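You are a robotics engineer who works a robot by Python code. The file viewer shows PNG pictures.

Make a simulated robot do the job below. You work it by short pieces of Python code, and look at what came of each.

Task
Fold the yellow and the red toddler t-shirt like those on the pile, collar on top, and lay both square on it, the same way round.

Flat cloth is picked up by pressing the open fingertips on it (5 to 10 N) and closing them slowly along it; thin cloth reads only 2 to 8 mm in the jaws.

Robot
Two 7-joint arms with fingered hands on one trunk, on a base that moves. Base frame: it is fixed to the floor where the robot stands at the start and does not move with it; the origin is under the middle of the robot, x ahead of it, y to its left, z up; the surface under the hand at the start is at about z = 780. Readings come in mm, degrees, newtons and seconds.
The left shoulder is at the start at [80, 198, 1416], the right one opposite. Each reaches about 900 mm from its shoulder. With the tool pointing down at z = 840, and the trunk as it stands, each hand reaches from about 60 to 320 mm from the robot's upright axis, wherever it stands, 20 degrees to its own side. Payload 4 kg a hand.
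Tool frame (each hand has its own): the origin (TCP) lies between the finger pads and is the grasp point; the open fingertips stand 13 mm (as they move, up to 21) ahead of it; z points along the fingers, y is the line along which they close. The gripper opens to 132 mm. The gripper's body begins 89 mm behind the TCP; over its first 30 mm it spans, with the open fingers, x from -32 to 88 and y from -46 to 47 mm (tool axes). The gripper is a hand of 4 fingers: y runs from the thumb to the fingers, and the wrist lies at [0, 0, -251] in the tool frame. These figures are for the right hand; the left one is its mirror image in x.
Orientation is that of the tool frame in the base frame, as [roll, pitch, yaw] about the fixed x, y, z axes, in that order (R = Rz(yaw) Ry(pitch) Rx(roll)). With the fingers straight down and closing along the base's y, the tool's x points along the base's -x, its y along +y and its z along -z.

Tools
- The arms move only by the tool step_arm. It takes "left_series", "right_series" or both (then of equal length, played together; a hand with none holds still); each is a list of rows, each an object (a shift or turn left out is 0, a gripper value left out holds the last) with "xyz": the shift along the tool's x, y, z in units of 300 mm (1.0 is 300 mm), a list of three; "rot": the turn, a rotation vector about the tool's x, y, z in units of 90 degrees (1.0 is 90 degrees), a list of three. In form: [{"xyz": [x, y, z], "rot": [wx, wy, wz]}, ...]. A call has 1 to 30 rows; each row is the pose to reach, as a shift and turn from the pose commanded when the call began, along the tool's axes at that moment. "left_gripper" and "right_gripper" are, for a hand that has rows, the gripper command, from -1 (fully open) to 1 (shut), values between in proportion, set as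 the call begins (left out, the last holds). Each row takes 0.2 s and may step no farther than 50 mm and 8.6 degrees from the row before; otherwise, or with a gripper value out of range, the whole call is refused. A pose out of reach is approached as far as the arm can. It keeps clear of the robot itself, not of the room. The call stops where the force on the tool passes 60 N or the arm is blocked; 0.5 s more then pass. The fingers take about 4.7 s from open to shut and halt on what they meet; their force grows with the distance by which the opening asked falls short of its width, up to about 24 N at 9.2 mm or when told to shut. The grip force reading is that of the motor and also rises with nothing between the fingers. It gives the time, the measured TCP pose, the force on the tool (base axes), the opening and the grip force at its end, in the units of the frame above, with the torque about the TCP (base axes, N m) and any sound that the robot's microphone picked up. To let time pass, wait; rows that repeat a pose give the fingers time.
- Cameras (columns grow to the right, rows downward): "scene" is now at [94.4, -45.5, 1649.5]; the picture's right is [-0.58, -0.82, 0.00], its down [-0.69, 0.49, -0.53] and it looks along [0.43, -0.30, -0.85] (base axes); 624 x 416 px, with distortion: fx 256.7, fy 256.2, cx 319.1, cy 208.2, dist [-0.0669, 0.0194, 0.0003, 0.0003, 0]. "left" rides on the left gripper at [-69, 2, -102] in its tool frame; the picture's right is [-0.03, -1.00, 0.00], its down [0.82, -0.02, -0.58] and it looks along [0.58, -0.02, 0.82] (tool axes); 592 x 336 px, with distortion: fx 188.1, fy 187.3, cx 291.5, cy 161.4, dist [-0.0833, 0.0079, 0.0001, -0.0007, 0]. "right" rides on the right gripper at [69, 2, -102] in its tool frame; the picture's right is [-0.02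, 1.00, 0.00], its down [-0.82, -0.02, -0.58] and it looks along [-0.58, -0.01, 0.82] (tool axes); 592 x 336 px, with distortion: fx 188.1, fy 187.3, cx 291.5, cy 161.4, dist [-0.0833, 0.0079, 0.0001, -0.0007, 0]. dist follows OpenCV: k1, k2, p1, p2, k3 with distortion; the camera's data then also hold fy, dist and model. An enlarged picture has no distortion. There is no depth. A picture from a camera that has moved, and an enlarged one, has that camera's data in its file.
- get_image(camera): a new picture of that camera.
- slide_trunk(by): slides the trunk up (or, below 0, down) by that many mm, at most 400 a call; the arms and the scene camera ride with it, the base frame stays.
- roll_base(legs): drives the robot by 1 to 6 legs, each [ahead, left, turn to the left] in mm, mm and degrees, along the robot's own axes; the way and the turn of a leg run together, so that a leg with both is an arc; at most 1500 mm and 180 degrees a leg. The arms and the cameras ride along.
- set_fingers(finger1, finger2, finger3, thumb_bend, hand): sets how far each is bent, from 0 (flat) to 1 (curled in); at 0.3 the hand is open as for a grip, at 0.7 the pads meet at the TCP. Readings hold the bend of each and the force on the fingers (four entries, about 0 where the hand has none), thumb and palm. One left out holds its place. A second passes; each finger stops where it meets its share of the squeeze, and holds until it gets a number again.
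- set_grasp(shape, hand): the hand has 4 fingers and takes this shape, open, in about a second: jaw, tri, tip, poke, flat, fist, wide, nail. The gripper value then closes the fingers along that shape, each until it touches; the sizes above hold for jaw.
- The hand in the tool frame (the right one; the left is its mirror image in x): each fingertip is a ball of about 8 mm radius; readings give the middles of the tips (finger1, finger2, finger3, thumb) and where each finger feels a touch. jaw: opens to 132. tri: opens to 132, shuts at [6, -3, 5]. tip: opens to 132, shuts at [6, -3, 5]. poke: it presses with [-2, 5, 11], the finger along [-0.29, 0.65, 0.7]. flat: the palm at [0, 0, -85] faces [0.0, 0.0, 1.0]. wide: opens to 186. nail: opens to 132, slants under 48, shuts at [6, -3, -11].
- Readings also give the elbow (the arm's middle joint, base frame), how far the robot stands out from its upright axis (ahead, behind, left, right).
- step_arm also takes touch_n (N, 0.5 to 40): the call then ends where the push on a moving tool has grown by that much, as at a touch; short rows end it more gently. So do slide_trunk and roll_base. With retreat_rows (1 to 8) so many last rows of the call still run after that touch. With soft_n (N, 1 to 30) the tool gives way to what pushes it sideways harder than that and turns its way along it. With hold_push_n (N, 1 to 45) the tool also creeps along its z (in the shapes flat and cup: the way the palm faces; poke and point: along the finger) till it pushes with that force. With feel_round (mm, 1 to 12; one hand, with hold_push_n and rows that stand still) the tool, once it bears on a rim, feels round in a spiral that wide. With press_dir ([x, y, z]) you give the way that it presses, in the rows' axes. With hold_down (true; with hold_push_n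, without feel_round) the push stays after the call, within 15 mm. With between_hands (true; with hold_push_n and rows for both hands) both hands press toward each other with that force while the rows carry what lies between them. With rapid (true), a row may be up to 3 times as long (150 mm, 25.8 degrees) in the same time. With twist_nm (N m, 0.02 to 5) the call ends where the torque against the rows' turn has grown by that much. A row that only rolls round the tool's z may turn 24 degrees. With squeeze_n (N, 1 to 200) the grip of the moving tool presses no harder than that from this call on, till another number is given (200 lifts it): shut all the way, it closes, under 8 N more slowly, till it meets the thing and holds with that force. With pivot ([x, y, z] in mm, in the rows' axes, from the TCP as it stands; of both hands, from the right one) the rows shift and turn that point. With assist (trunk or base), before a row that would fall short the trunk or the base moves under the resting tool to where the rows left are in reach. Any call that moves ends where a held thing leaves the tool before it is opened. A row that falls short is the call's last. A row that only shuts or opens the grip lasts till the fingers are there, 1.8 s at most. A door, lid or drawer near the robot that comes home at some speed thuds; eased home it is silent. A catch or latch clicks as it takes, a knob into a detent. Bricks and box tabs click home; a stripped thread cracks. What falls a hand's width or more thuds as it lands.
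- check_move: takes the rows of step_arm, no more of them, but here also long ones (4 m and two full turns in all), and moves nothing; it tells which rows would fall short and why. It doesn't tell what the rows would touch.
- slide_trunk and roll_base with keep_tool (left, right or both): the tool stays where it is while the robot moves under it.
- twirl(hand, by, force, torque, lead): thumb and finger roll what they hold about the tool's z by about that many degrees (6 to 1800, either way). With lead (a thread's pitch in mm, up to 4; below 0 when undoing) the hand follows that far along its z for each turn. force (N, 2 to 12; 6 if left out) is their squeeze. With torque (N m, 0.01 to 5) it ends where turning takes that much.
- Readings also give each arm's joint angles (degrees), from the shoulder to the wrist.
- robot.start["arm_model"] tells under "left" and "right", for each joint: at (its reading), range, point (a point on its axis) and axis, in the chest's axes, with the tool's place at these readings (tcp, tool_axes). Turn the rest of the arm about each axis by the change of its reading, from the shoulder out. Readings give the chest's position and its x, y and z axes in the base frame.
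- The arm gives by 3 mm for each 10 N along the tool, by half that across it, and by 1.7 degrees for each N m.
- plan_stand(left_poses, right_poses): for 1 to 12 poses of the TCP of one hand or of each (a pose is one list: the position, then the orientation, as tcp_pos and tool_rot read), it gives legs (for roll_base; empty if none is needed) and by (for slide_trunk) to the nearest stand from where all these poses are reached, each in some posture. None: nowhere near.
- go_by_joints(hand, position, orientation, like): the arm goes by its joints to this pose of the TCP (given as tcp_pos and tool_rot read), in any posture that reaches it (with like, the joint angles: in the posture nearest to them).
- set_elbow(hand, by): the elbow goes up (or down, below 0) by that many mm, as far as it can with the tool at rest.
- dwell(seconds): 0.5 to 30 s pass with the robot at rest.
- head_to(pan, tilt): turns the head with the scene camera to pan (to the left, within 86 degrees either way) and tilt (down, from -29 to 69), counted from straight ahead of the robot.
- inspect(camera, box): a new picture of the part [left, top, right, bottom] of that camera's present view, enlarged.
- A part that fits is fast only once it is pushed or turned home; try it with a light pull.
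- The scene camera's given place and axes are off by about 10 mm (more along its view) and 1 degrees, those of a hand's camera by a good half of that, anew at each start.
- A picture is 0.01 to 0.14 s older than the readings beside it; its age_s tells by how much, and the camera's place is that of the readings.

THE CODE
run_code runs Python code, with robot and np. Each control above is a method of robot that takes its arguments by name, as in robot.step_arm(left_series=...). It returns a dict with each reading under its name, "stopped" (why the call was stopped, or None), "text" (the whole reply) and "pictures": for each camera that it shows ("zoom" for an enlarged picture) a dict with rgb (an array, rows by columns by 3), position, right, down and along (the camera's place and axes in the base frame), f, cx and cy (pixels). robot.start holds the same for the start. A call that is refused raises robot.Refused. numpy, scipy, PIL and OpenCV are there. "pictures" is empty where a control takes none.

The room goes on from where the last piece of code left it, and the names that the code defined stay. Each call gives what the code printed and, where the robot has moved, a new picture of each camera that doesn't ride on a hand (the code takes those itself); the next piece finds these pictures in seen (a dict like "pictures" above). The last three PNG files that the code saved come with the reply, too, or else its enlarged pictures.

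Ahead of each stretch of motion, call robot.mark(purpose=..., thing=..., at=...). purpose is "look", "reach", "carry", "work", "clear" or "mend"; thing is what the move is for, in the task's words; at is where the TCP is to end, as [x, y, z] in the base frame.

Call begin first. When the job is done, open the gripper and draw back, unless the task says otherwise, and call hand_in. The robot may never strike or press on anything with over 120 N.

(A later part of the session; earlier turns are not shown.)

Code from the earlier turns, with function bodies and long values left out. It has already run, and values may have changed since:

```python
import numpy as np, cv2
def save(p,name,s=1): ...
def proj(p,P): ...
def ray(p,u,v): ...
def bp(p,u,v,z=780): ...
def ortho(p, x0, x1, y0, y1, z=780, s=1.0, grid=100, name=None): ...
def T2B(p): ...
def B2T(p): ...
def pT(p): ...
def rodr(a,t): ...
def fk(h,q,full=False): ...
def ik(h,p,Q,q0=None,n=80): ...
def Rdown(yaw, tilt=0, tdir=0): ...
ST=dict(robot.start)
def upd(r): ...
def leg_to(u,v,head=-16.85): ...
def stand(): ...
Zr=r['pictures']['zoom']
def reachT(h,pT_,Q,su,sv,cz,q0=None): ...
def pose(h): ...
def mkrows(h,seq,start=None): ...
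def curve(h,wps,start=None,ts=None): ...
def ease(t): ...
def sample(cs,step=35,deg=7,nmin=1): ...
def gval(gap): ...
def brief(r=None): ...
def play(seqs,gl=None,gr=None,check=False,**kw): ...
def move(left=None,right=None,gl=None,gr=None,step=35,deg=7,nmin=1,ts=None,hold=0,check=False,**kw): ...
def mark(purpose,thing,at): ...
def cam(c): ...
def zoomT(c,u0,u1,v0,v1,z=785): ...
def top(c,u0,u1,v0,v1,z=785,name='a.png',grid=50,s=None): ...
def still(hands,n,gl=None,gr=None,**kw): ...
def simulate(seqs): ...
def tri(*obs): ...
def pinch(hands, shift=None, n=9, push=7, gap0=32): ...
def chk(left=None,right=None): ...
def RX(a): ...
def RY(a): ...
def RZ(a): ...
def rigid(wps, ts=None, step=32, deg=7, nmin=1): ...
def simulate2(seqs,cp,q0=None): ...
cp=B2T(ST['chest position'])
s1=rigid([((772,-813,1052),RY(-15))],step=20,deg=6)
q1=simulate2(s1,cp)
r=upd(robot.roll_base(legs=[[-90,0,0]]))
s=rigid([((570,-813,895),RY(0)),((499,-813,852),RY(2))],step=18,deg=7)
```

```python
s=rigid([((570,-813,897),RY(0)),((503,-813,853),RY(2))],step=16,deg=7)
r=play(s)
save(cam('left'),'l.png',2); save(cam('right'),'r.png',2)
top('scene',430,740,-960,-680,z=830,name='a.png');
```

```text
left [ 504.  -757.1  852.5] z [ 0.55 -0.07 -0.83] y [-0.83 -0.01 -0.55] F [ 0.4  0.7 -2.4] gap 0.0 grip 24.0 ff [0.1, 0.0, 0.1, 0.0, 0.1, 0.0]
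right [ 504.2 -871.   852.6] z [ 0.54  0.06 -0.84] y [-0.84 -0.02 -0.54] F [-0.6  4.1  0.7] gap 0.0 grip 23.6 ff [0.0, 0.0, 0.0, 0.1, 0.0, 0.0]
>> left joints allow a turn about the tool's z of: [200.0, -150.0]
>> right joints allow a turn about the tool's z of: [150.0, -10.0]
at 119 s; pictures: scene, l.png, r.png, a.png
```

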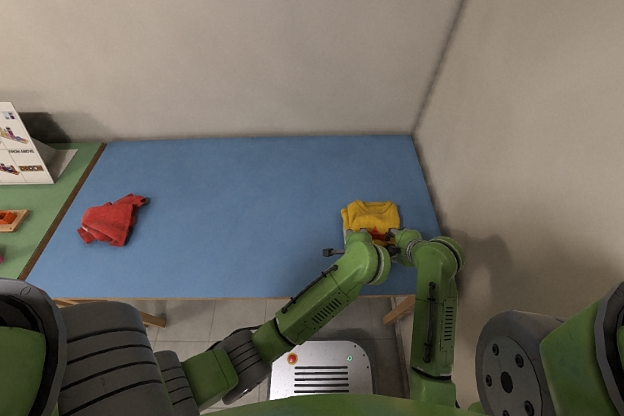

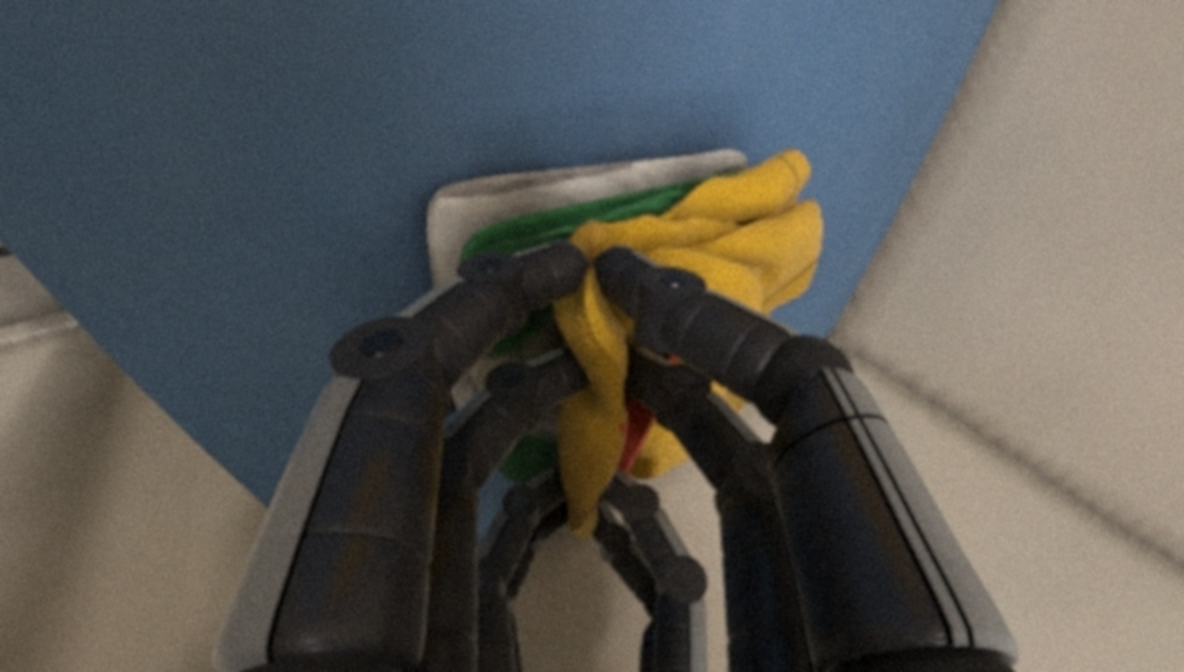

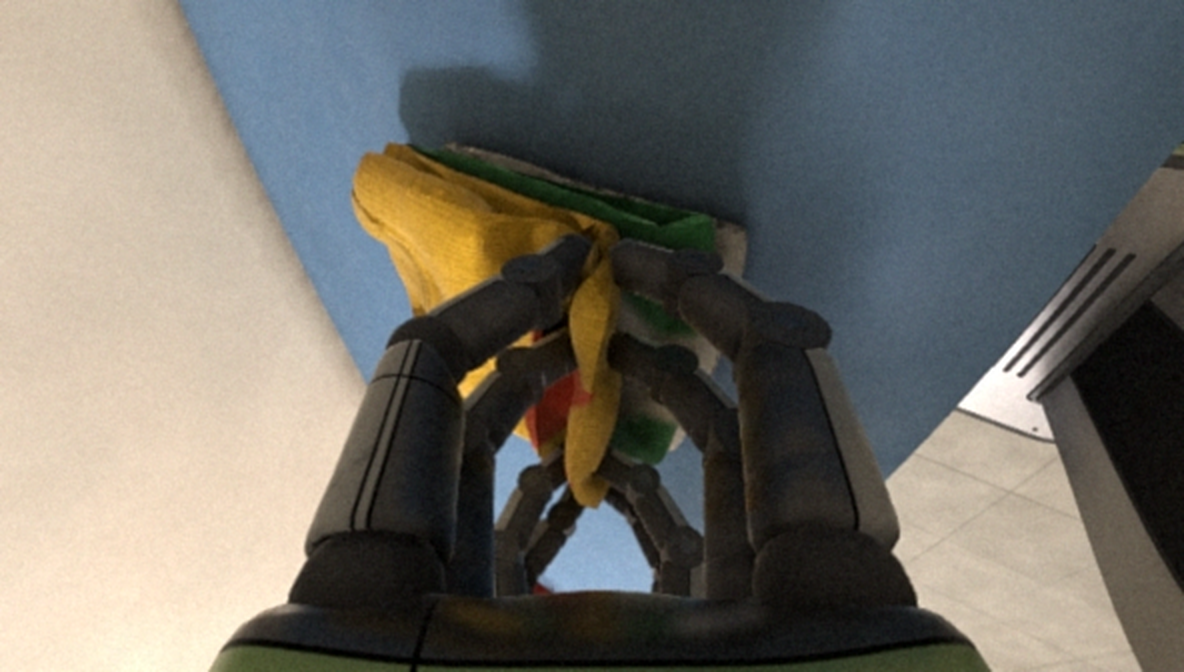

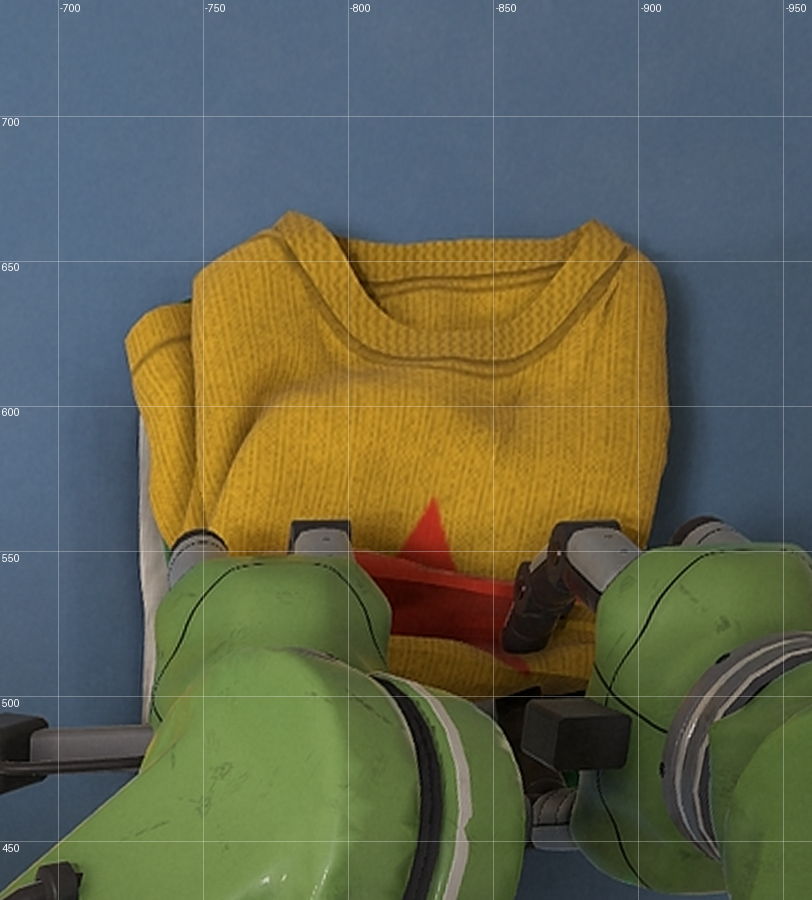

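```python
s=rigid([((498,-811,851),np.eye(3))],step=8); r=play(s)
mark('clear','folded yellow t-shirt on the pile',[470,-754,940])
s=rigid([((494,-811,858),np.eye(3))],nmin=7); r=play(s,gl=42,gr=42)
s=rigid([((474,-811,874),RY(5)),((480,-800,950),RY(25))],step=25); chk(s['left'],s['right']); r=play(s)
save(cam('left'),'l.png',2); save(cam('right'),'r.png',2)
top('scene',430,740,-960,-680,z=840,name='a.png');
```

```text
left [ 498.2 -753.8  851. ] z [ 0.55 -0.07 -0.83] y [-0.83 -0.01 -0.55] F [-0.9 -1.8 -2.1] gap 0.0 grip 24.3 ff [0.0, 0.0, 0.1, 0.0, 0.0, 0.1]
right [ 497.6 -867.8  851.4] z [ 0.54  0.06 -0.84] y [-0.84 -0.02 -0.54] F [1.4 2.  0.7] gap 0.0 grip 23.7 ff [0.0, 0.0, 0.0, 0.0, 0.0, 0.1]
>> left joints allow a turn about the tool's z of: [200.0, -150.0]
>> right joints allow a turn about the tool's z of: [120.0, -10.0]
left [ 494.3 -754.1  857.9] z [ 0.55 -0.07 -0.83] y [-0.83 -0.01 -0.55] F [-2.4  1.4 -1.9] gap 43.5 grip 0.0 ff [0.0, 0.0, 0.1, 0.0, 0.0, 0.0]
right [ 493.9 -867.7  856.9] z [ 0.54  0.06 -0.84] y [-0.84 -0.02 -0.54] F [ 0.5  2.8 -0.4] gap 26.4 grip 0.8 ff [0.1, 0.1, 0.0, 0.1, 0.0, 0.0]
>> left joints allow a turn about the tool's z of: [200.0, -150.0]
>> right joints allow a turn about the tool's z of: [60.0, -10.0]
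every row is in reach
left [ 480.7 -743.   950.3] z [ 0.15 -0.07 -0.99] y [-0.99 -0.01 -0.15] F [-2.  -1.3 -1.3] gap 43.2 grip 0.0 ff [0.1, 0.1, 0.1, 0.1, 0.0, 0.0]
right [ 480.3 -857.3  949.8] z [ 0.14  0.06 -0.99] y [-0.99 -0.02 -0.14] F [-0.4  0.9 -1.7] gap 42.3 grip 0.0 ff [0.0, 0.0, 0.0, 0.0, 0.1, 0.0]
>> left joints allow a turn about the tool's z of: [170.0, -200.0]
>> right joints allow a turn about the tool's z of: [300.0, -60.0]
at 124 s; pictures: scene, l.png, r.png, a.png
```

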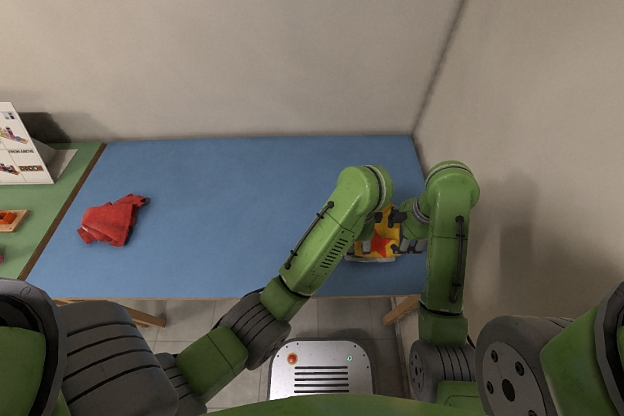

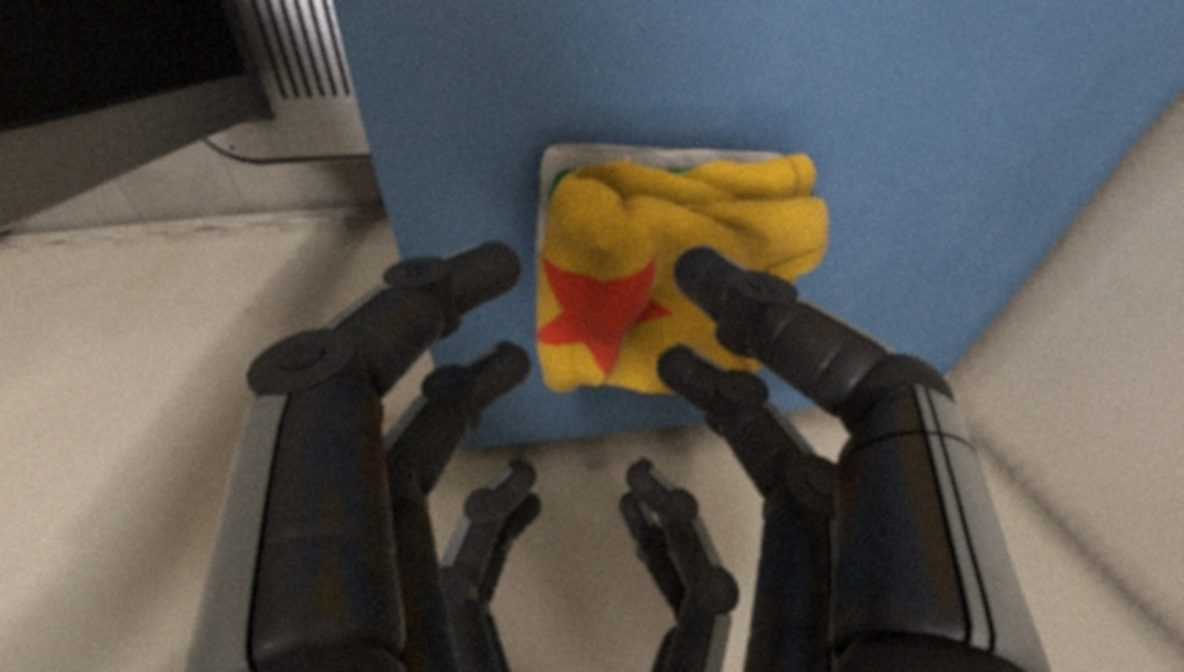

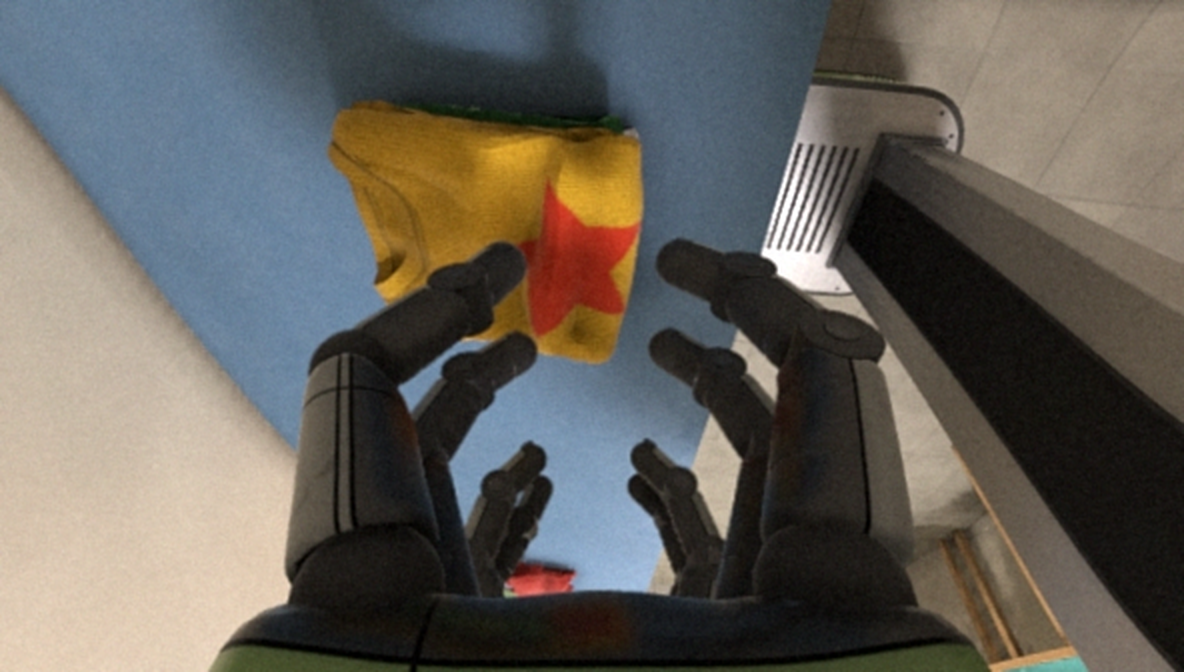

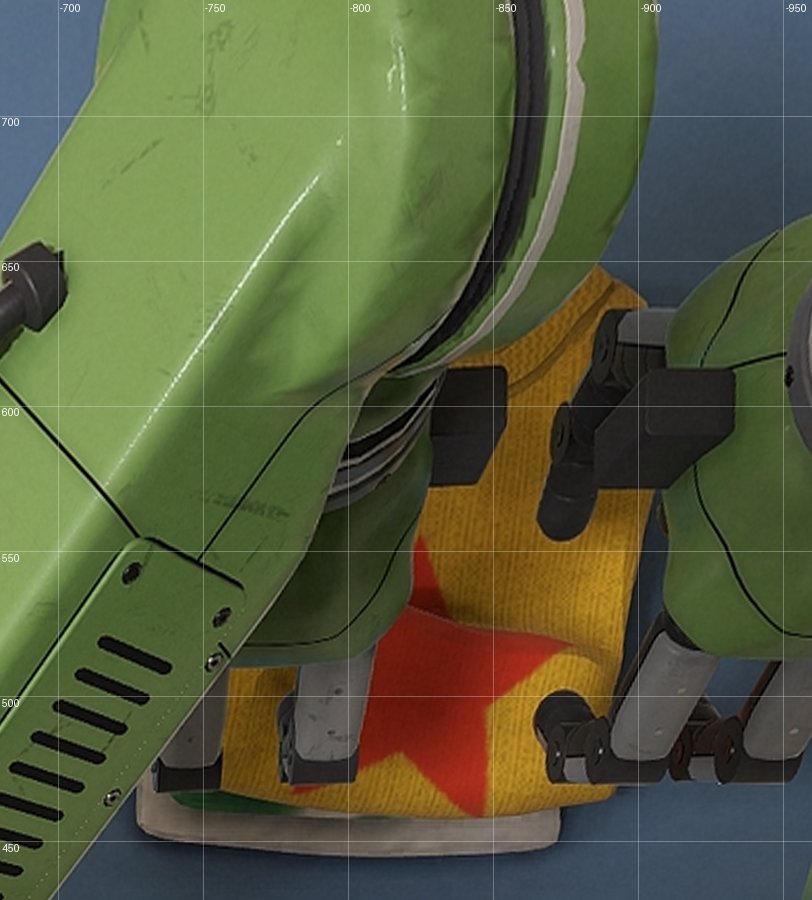

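```python
Zr2=zoomT('scene',490,770,-50,250,z=795); save(Zr2,'z.png',2)
ortho(pT(Zr),480,780,-60,280,z=800,s=3,grid=50,name='a.png');
print(Zr['rgb'].shape,Zr2['rgb'].shape)
```

```text
(414, 624, 3) (414, 624, 3)
at 124 s; pictures: z.png, a.png
```

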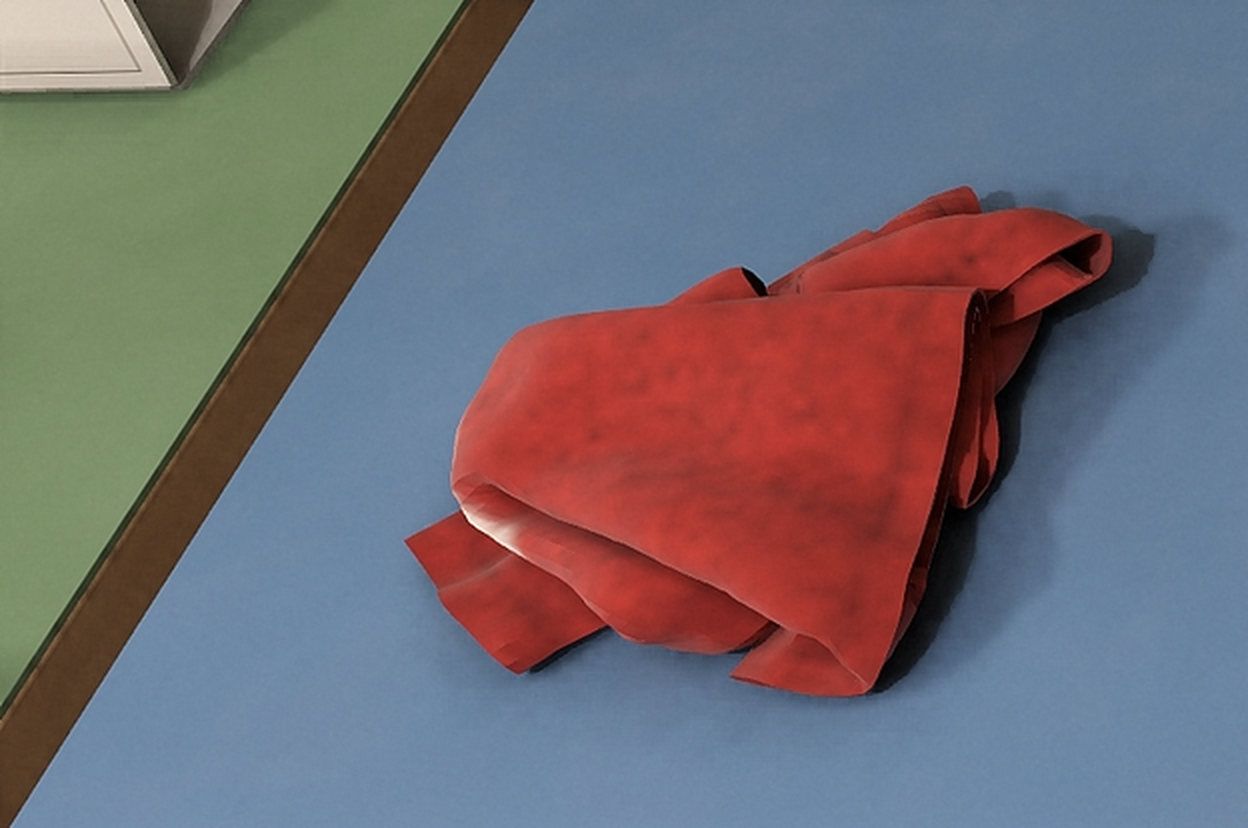

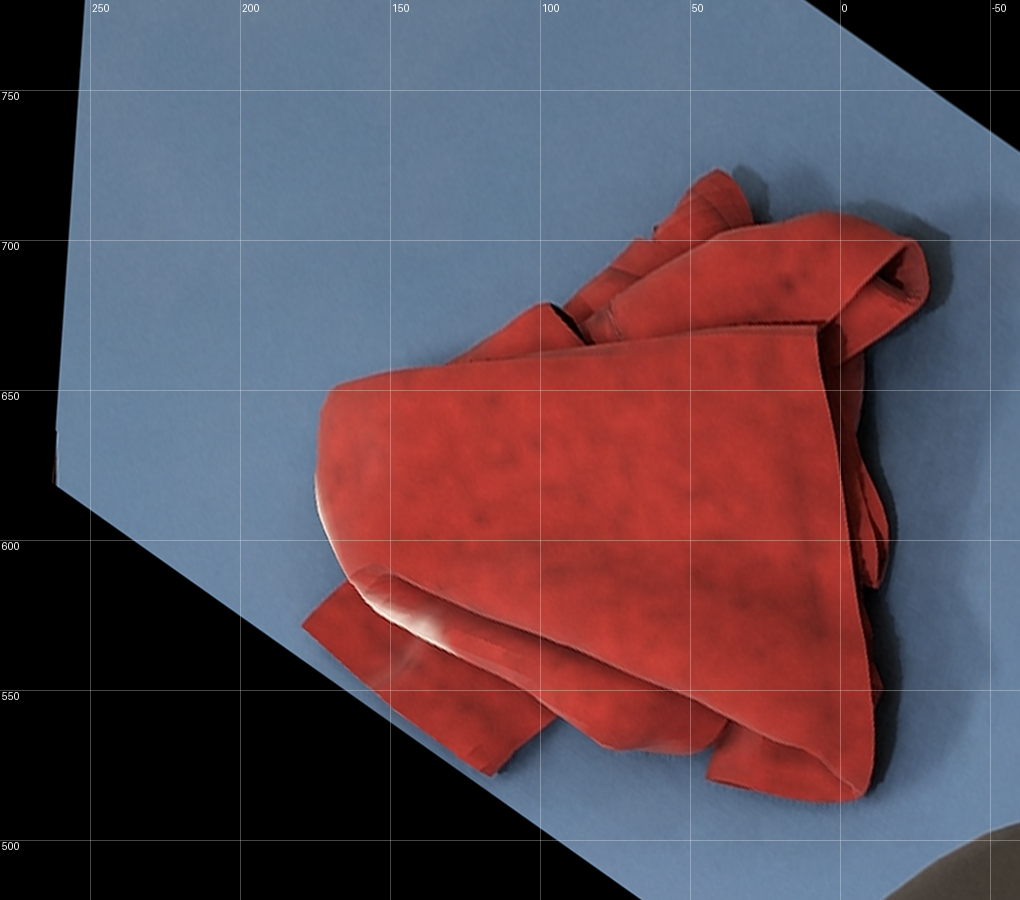

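```python
mark('reach','red t-shirt, hem corners',[655,25,850])
leg=leg_to(225,-150); print(leg)
r=upd(robot.roll_base(legs=[leg])); brief(r); print(stand())
Zr3=zoomT('scene',490,770,-50,250,z=795); save(Zr3,'z.png',2)
Lw=[((540,-120,950),Rdown(50)),((505,45,915),Rdown(0))]
Rw=[((690,-270,950),Rdown(130)),((680,10,925),Rdown(180))]
s=sample({'left':curve('left',Lw,ts=[0.45,1]),'right':curve('right',Rw,ts=[0.45,1])},step=35); print(len(s['left']))
simulate(s); chk(s['left'],s['right'])
```

```text
[146.7434080227731, 500.91257682929995, -0.05000000000000071]
left [ 629.8 -250.8  949.5] z [ 0.15 -0.07 -0.99] y [-0.99 -0.   -0.15] F [-1.4 -0.6 -2.6] gap 43.2 grip 0.0 ff [0.0, 0.0, 0.0, 0.1, 0.0, 0.1]
right [ 628.4 -365.8  950.1] z [ 0.14  0.06 -0.99] y [-0.99 -0.01 -0.14] F [-1.   1.2  1.1] gap 42.3 grip 0.2 ff [0.1, 0.1, 0.0, 0.0, 0.0, 0.0]
(array([ 236.7, -159.2]), -17.5)
18
left worst 2.0 min [ -44.  -64.   64.   75.  108.  154. -158.] max [  1. -15.  93. 110. 113. 162. -26.]
right worst 0.2 min [ -45.  -39.   39.   53.   60. -162. -165.] max [   5.   21.   80.   91.   77. -148. -114.]
every row is in reach
at 127 s; pictures: scene, z.png
```

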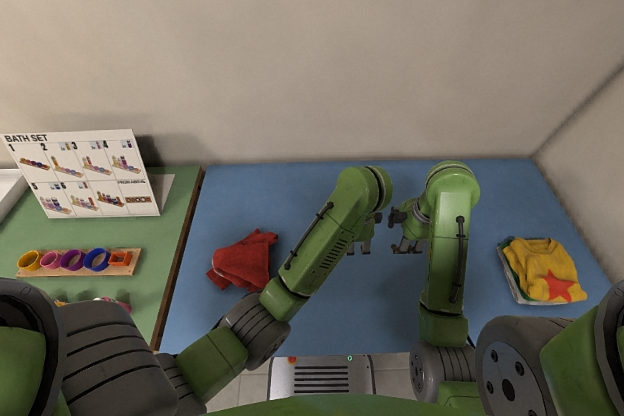

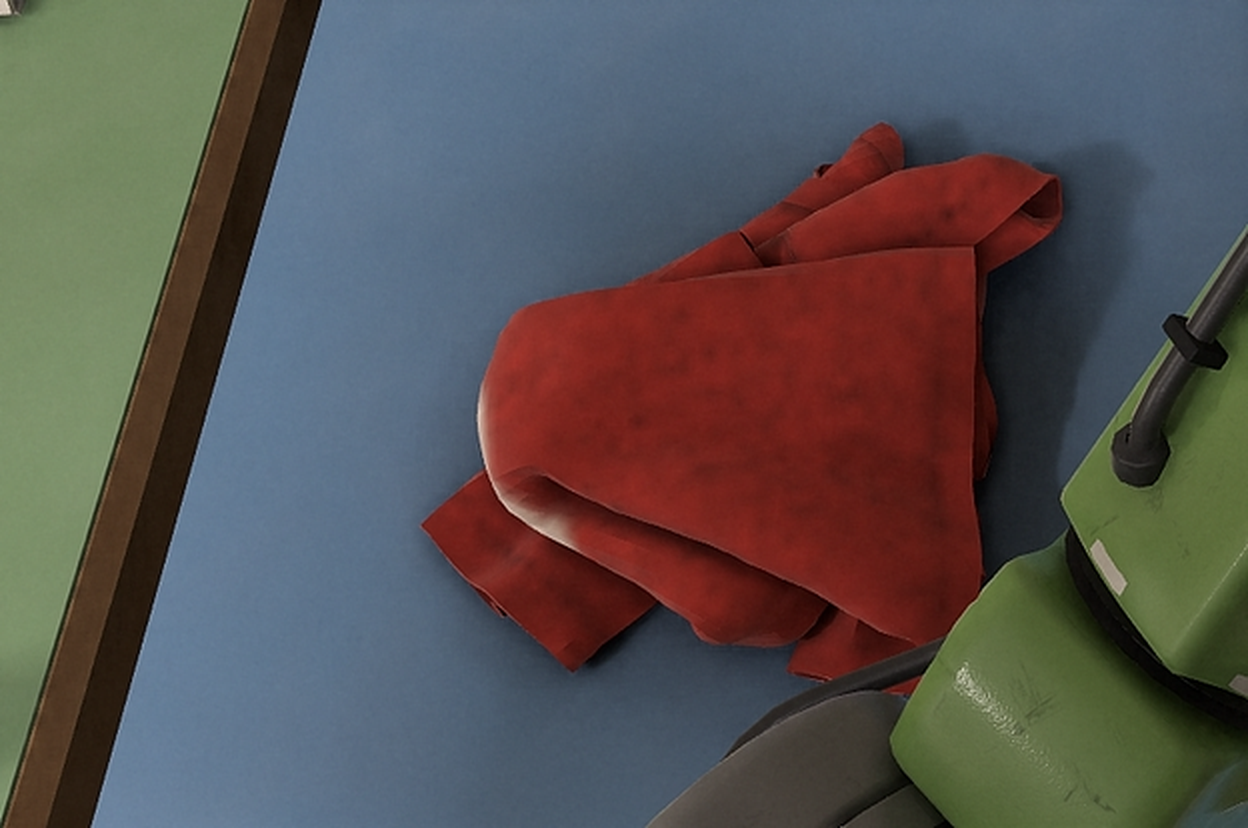

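```python
print('A',tri((Zr,360,114),(Zr2,487.5,145),(Zr3,486.5,123.5)))
print('B',tri((Zr,357.5,332.5),(Zr2,365.5,338.5),(Zr3,394,336)))
print('sleeve',tri((Zr,142,398),(Zr2,202,270),(Zr3,210,262.5)))
print('sleeve2',tri((Zr,392,56),(Zr2,552,115),(Zr3,529,87)))
save(zoomT('scene',440,700,-930,-700,z=830),'z.png',1.6)
Lw=[((560,-110,945),Rdown(90)),((480,60,915),Rdown(90))]
Rw=[((690,-260,945),Rdown(55)),((660,0,915),Rdown(0))]
s=sample({'left':curve('left',Lw,ts=[0.45,1]),'right':curve('right',Rw,ts=[0.45,1])},step=35); print(len(s['left']))
simulate(s); chk(s['left'],s['right'])
```

```text
A (array([665.9,  -3.2, 813.6]), [4.5, 2.5, 5.4])
B (array([529.7,  54. , 773.9]), [4.6, 2.2, 4.5])
sleeve (array([578.2, 185.3, 784.5]), [5.0, 2.1, 4.8])
sleeve2 (array([701.8, -28.9, 799.6]), [4.4, 2.4, 4.9])
18
left worst 0.8 min [-43. -64.  62.  75. 107. 155. -76.] max [  7. -14.  88. 118. 111. 162. -24.]
right worst 0.3 min [ -46.  -39.   71.   25.   46. -160. -109.] max [   4.    7.   85.   90.   75. -128.    2.]
left hand would fall short: row 18 (row 18: the arm would meet the robot's body; short by 8.0 mm and 0.0 degrees; no clear posture reaches the last pose from here; it does with the base 71.0 mm ahead and 71.0 to the left; it does with the tool turned by [14.0, -4.0, 0.0] degrees about the base axes; with assist the robot looks for a place from which the rows are in reach)
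at 127 s; pictures: scene, z.png
```

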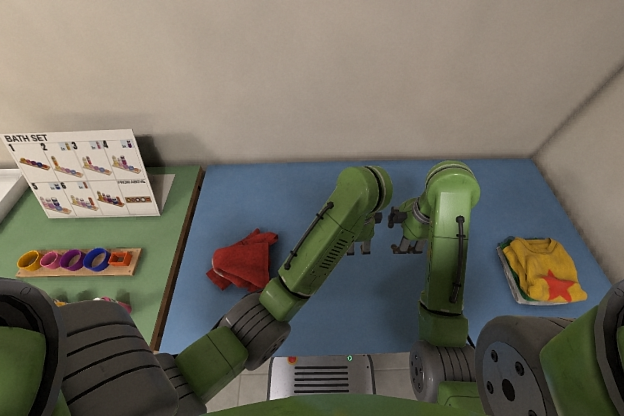

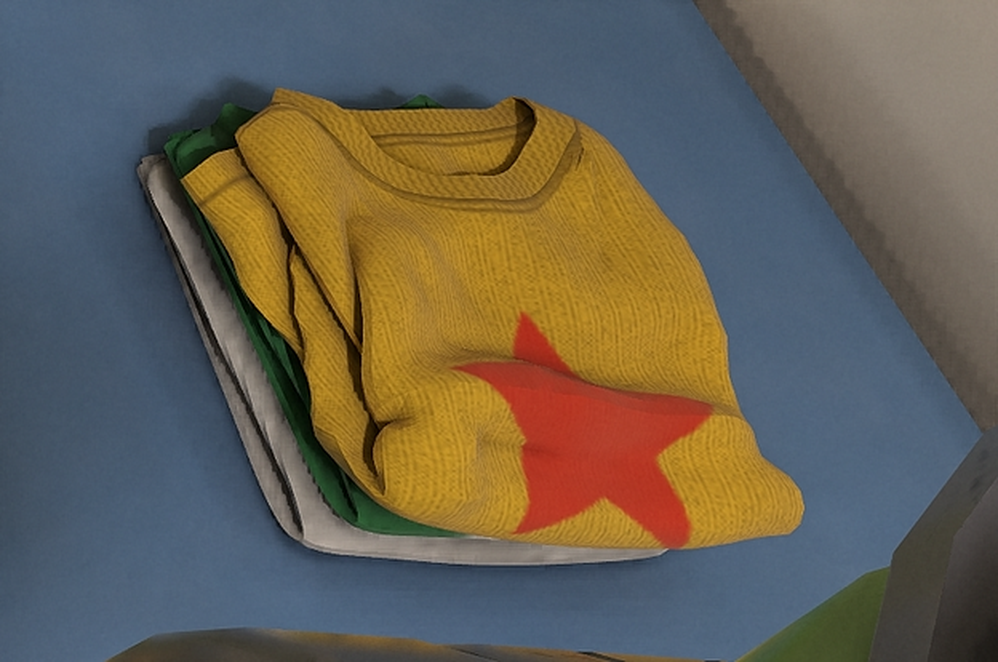

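```python
Lw=[((570,-90,940),Rdown(90)),((520,125,890),Rdown(90))]
Rw=[((680,-250,945),Rdown(55)),((652,10,895),Rdown(0))]
s=sample({'left':curve('left',Lw,ts=[0.45,1]),'right':curve('right',Rw,ts=[0.45,1])},step=35); print(len(s['left']))
simulate(s); chk(s['left'],s['right'])
```

```text
18
left worst 0.4 min [-43. -64.  63.  75. 107. 142. -77.] max [ 22. -14.  86.  99. 125. 162. -24.]
right worst 0.3 min [ -47.  -39.   67.   26.   44. -160. -109.] max [   4.    7.   86.   91.   75. -125.    1.]
left hand would fall short: row 15, 16, 17, 18 (row 15: the arm would meet the robot's body; short by 20.0 mm and 0.0 degrees; the last pose is in reach with the trunk moved by 50.0 mm; with assist the robot looks for a place from which the rows are in reach)
at 127 s; pictures: scene
```

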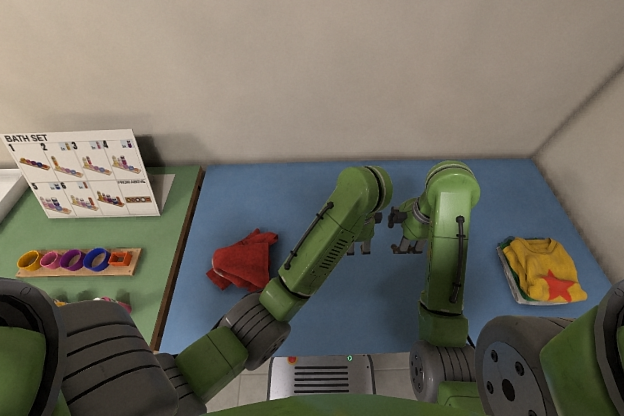

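```python
r=upd(robot.slide_trunk(by=95)); print(ST['chest position'])
Lw=[((570,-90,990),Rdown(90)),((522,115,885),Rdown(90))]
Rw=[((680,-250,1000),Rdown(55)),((652,10,895),Rdown(0))]
s=sample({'left':curve('left',Lw,ts=[0.45,1]),'right':curve('right',Rw,ts=[0.45,1])},step=35); print(len(s['left']))
simulate(s)
args={h+'_series':mkrows(h,v) for h,v in s.items()}
t=robot.check_move(**args)['text']; print(t)
if 'every row is in reach' in t:
    r=play(s,gl=36,gr=36)
    save(cam('left'),'l.png',2); save(cam('right'),'r.png',2)
```

```text
[179.6, -217.0, 1395.4]
18
left worst 0.4 min [-43. -51.  51.  74. 111. 124. -63.] max [ 19. -15.  72. 102. 136. 157. -23.]
right worst 0.5 min [ -47.  -40.   50.   32.   36. -159. -110.] max [   4.    9.   76.   90.   74. -111.   -7.]
left hand would fall short: row 15 (row 15: the arm would meet the robot's body; short by 9.0 mm and 0.0 degrees; another posture of the arm reaches the last pose; with assist the robot looks for a place from which the rows are in reach)
left fingertips at the last pose, as now bent (base frame): [[509.0, -16.0, 881.0], [499.0, -51.0, 881.0], [555.0, -68.0, 881.0], [565.0, -33.0, 881.0]]
right fingertips at the last pose, as now bent (base frame): [[618.0, -146.0, 890.0], [652.0, -157.0, 890.0], [635.0, -212.0, 890.0], [601.0, -202.0, 890.0]]
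at 129 s; pictures: scene
```

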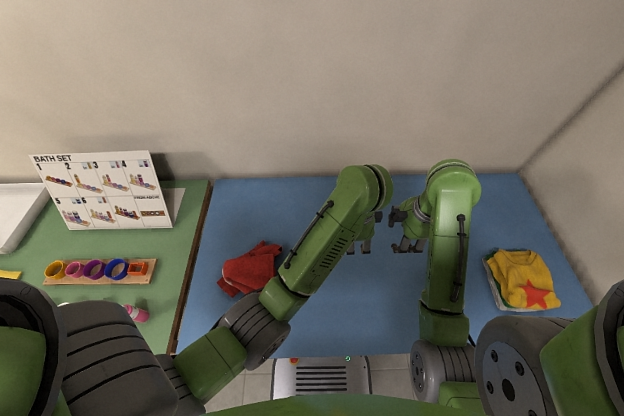

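```python
def tryplay(s,**kw):
    n=len(next(iter(s.values()))); k=int(np.ceil(n/30))
    args={h+'_series':mkrows(h,v[::-1][::k][::-1]) for h,v in s.items()}
    t=robot.check_move(**args)['text']
    if 'every row is in reach' in t: return play(s,**kw)
    print('NOT RUN:',t); return None
Lw=[((590,-90,980),Rdown(90)),((548,120,885),Rdown(90))]
s=sample({'left':curve('left',Lw,ts=[0.45,1]),'right':curve('right',Rw,ts=[0.45,1])},step=35); print(len(s['left']))
r=tryplay(s,gl=36,gr=36)
if r: save(cam('left'),'l.png',2); save(cam('right'),'r.png',2)
```

```text
18
NOT RUN: left hand would fall short: row 15 (row 15: the arm would meet the robot's body; short by 9.0 mm and 0.0 degrees; another posture of the arm reaches the last pose; with assist the robot looks for a place from which the rows are in reach)
left fingertips at the last pose, as now bent (base frame): [[535.0, -19.0, 881.0], [526.0, -53.0, 881.0], [581.0, -70.0, 881.0], [592.0, -36.0, 881.0]]
right fingertips at the last pose, as now bent (base frame): [[618.0, -146.0, 890.0], [652.0, -157.0, 890.0], [635.0, -212.0, 890.0], [601.0, -202.0, 890.0]]
at 129 s; pictures: scene
```

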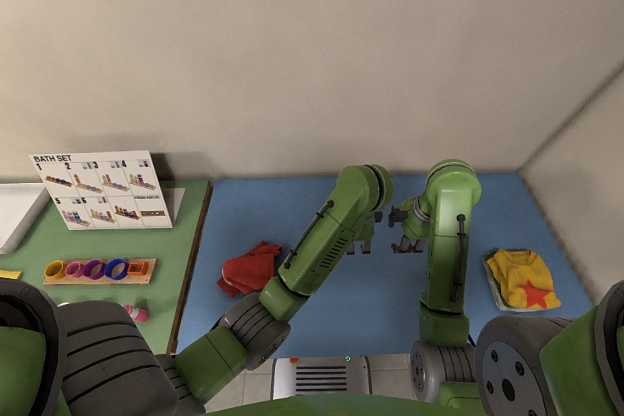

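```python
print(ST['left_joint angles'],ST['left_elbow'])
for Lw in ([((600,-60,940),Rdown(90)),((560,120,885),Rdown(90))],[((600,-60,930),Rdown(90)),((590,130,885),Rdown(90))],[((570,-80,930),Rdown(90)),((522,115,880),Rdown(90))],[((570,-80,930),Rdown(90)),((500,70,870),Rdown(90))]):
    s=sample({'left':curve('left',Lw,ts=[0.45,1]),'right':curve('right',Rw,ts=[0.45,1])},step=35); print(Lw[0][0],Lw[1][0]); chk(s['left'],s['right'])
```

```text
[-43.7, -13.0, 63.1, 73.9, 112.2, 153.3, -21.8] [369.0, -151.0, 1152.0]
(600, -60, 940) (560, 120, 885)
every row is in reach
(600, -60, 930) (590, 130, 885)
every row is in reach
(570, -80, 930) (522, 115, 880)
left hand would fall short: row 15 (row 15: the arm would meet the robot's body; short by 10.0 mm and 0.0 degrees; another posture of the arm reaches the last pose; with assist the robot looks for a place from which the rows are in reach)
(570, -80, 930) (500, 70, 870)
left hand would fall short: row 17, 18 (row 17: the arm would meet the robot's body; short by 4.0 mm and 0.0 degrees; no clear posture reaches the last pose from here; it does with the base 71.0 mm ahead and 71.0 to the left; it does with the tool turned by [-14.0, 4.0, 0.0] degrees about the base axes; with assist the robot looks for a place from which the rows are in reach)
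at 129 s; pictures: scene
```

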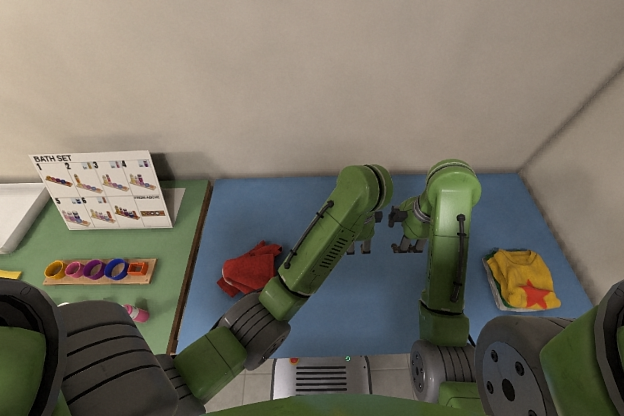

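```python
Lw=[((600,-60,940),Rdown(90)),((560,120,885),Rdown(90))]
s=sample({'left':curve('left',Lw,ts=[0.45,1]),'right':curve('right',Rw,ts=[0.45,1])},step=35)
r=tryplay(s,gl=36,gr=36)
L=cam('left'); R=cam('right')
save(L,'l.png',2); save(R,'r.png',2)
```

```text
left [560.  119.9 885.2] z [ 0.01 -0.   -1.  ] y [-1.    0.   -0.01] F [-0.7  0.7 -1.3] gap 35.1 grip 0.0 ff [0.0, 0.0, 0.0, 0.1, 0.0, 0.1]
right [652.1  10.3 894.7] z [-0. -0. -1.] y [-0.  1. -0.] F [-0.   2.1 -0.2] gap 34.8 grip 0.1 ff [0.0, 0.1, 0.1, 0.0, 0.1, 0.1]
>> left joints allow a turn about the tool's z of: [40.0, -240.0]
>> right joints allow a turn about the tool's z of: [180.0, -170.0]
at 134 s; pictures: scene, l.png, r.png
```

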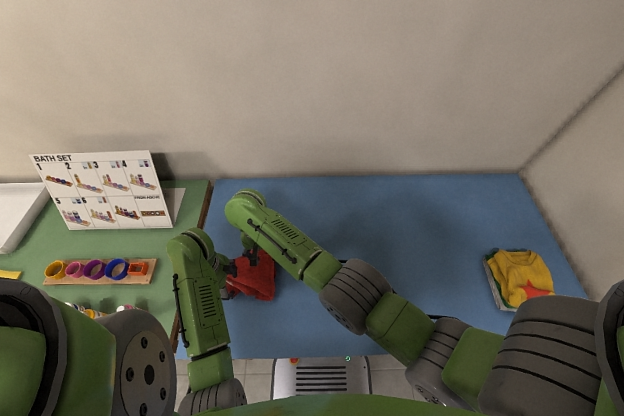

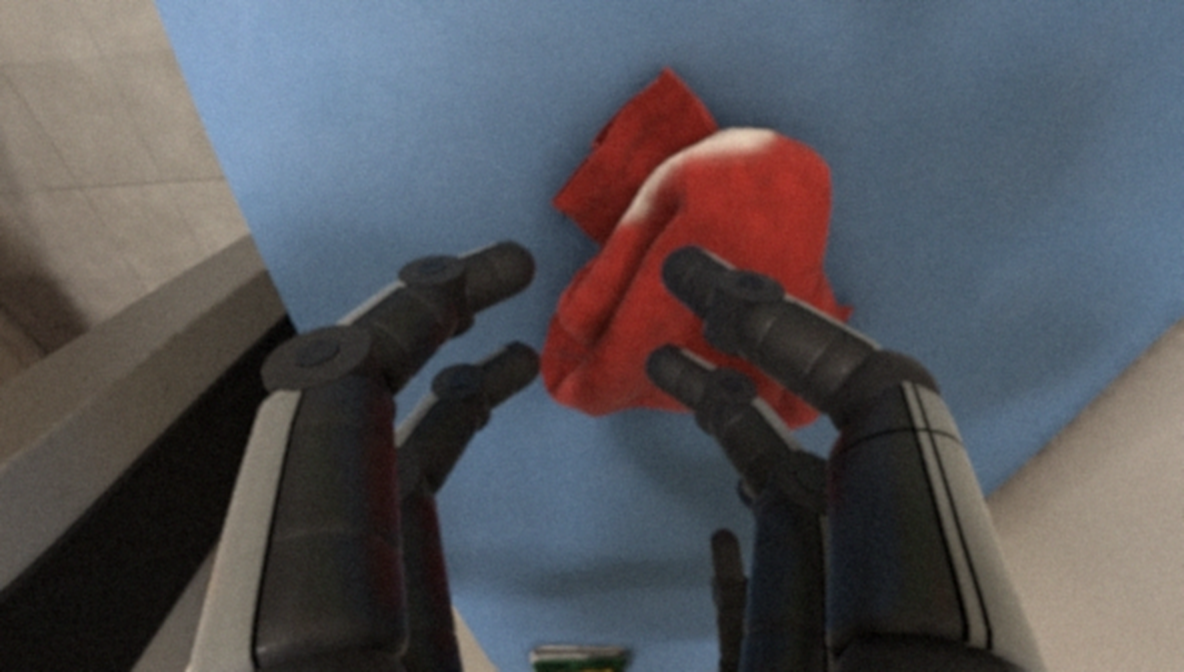

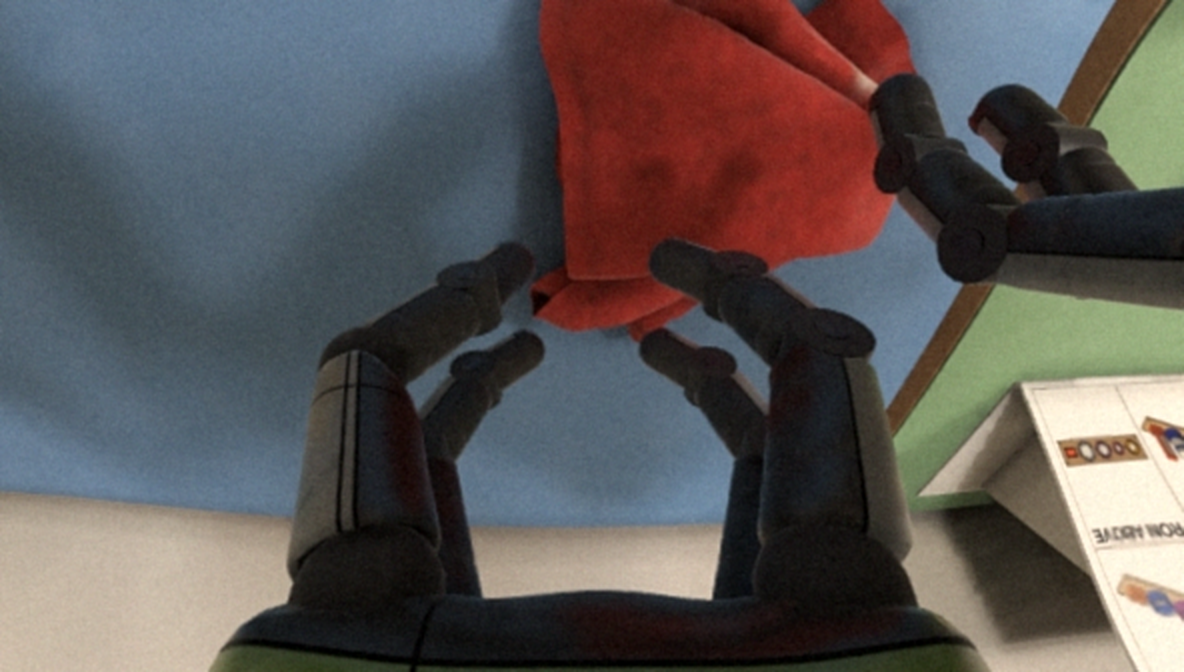

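```python
print('A',tri((R,283.5,139.5),(Zr2,487.5,145)), tri((R,283.5,139.5),(Zr3,486.5,123.5)),tri((R,283.5,139.5),(Zr,360,114)))
for z in (805,815,825): print(z,bp(pT(R),283.5,139.5,z).round(1),bp(pT(R),283,100,z).round(1),bp(pT(R),325,139,z).round(1))
save(robot.inspect(camera='right',box=[245,90,365,180])['pictures']['zoom'],'r.png',2)
save(robot.inspect(camera='left',box=[255,120,345,215])['pictures']['zoom'],'l.png',2)
save(robot.inspect(camera='scene',box=[222,245,290,305])['pictures']['zoom'],'z.png',2)
```

```text
A (array([676. ,   1.3, 808.6]), [7.9, 7.9]) (array([680.9,  -1.2, 805.3]), [5.3, 5.3]) (array([669.2,  -0. , 819.9]), [8.6, 8.6])
805 [6.869e+02 1.000e-01 8.050e+02] [641.1   1.7 805. ] [687.2  47.8 805. ]
815 [6.815e+02 7.000e-01 8.150e+02] [638.1   2.2 815. ] [681.7  45.9 815. ]
825 [676.1   1.3 825. ] [635.1   2.8 825. ] [676.3  44.1 825. ]
at 134 s; pictures: r.png, l.png, z.png
```

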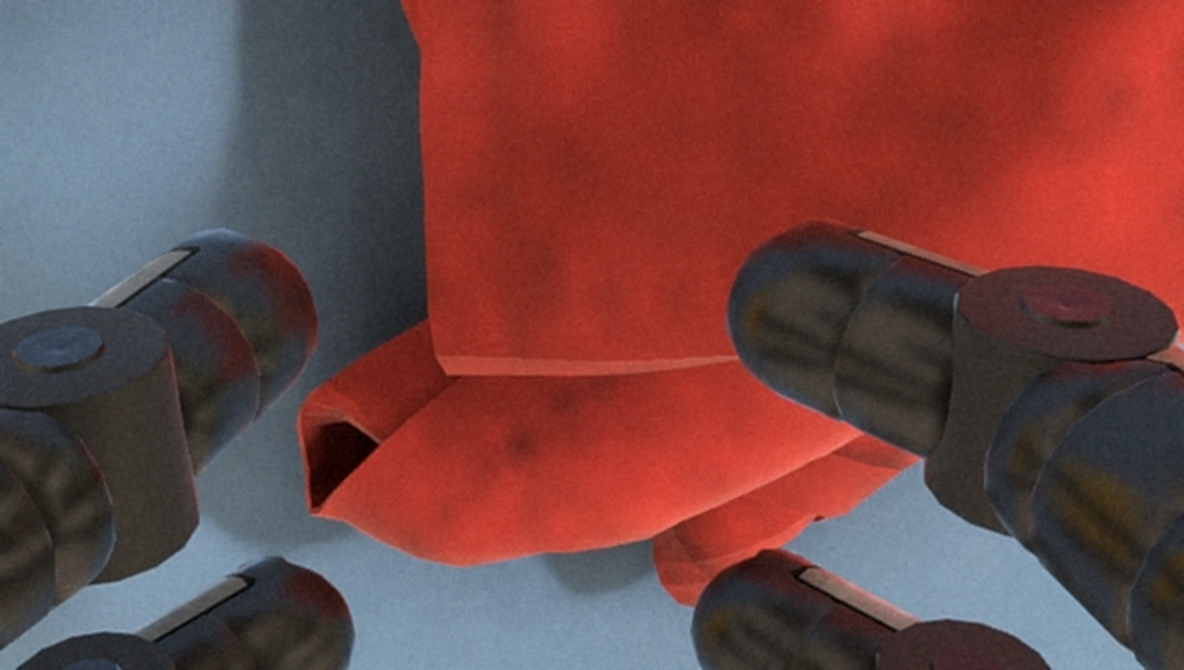

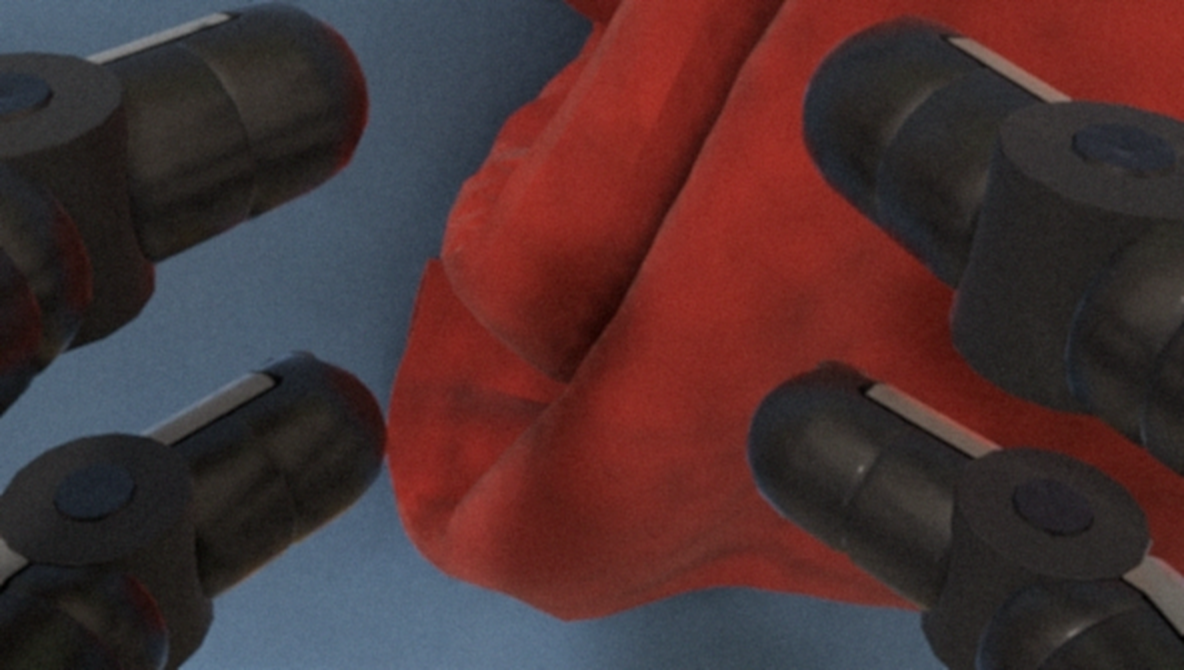

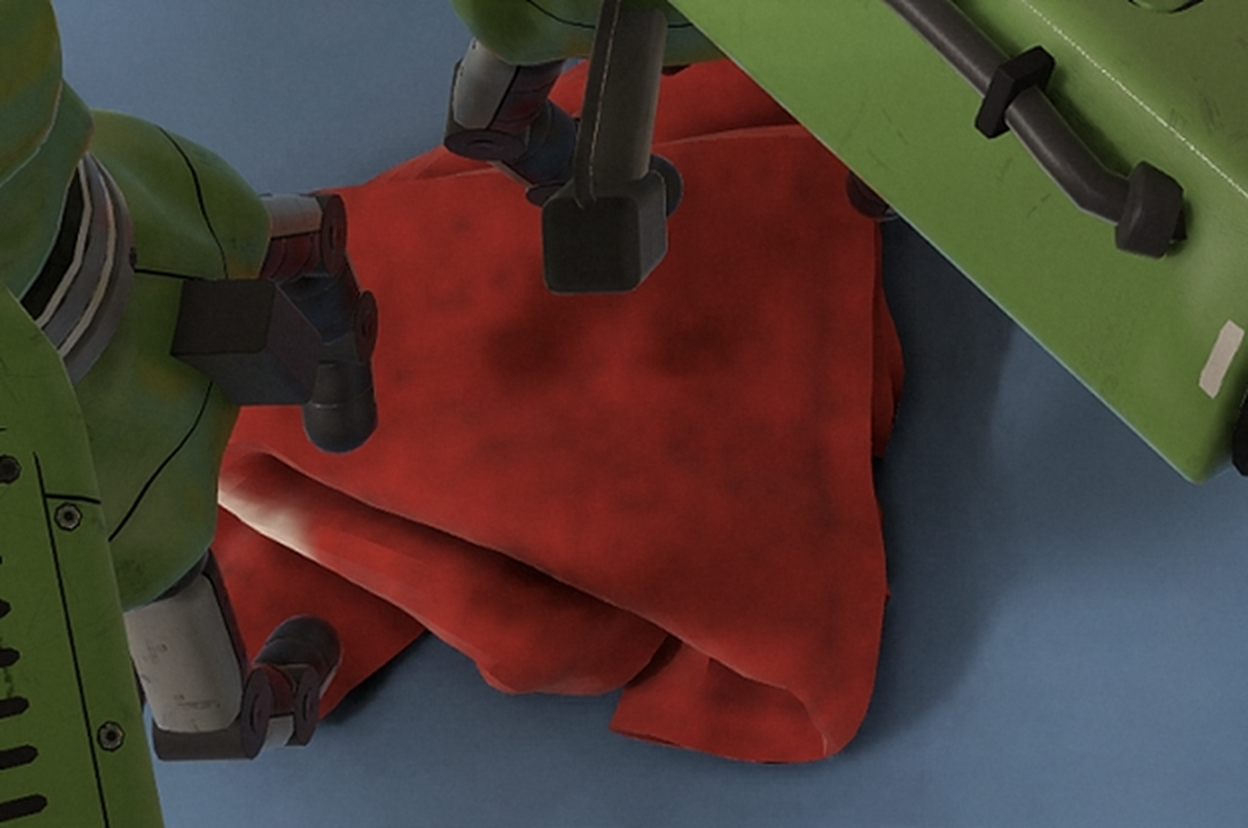

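```python
mark('reach','red t-shirt, top hem corner',[651,16,817])
r=move(right=[((651,16,817),Rdown(0))],step=18)
save(cam('right'),'r.png',2); save(robot.inspect(camera='right',box=[225,80,375,200])['pictures']['zoom'],'r2.png',2); save(cam('left'),'l.png',2)
```

```text
left [559.9 119.6 885.4] z [ 0.01 -0.   -1.  ] y [-1.    0.   -0.01] F [ 0.2  0.5 -1.3] gap 35.1 grip 0.1 ff [0.0, 0.0, 0.0, 0.0, 0.1, 0.1]
right [651.6  16.1 817.4] z [ 0.  0. -1.] y [0. 1. 0.] F [0.4 0.2 1.7] gap 34.8 grip 0.0 ff [0.0, 0.0, 0.1, 0.0, 0.0, 0.0]
>> right joints allow a turn about the tool's z of: [190.0, -160.0]
at 136 s; pictures: scene, r.png, r2.png, l.png
```

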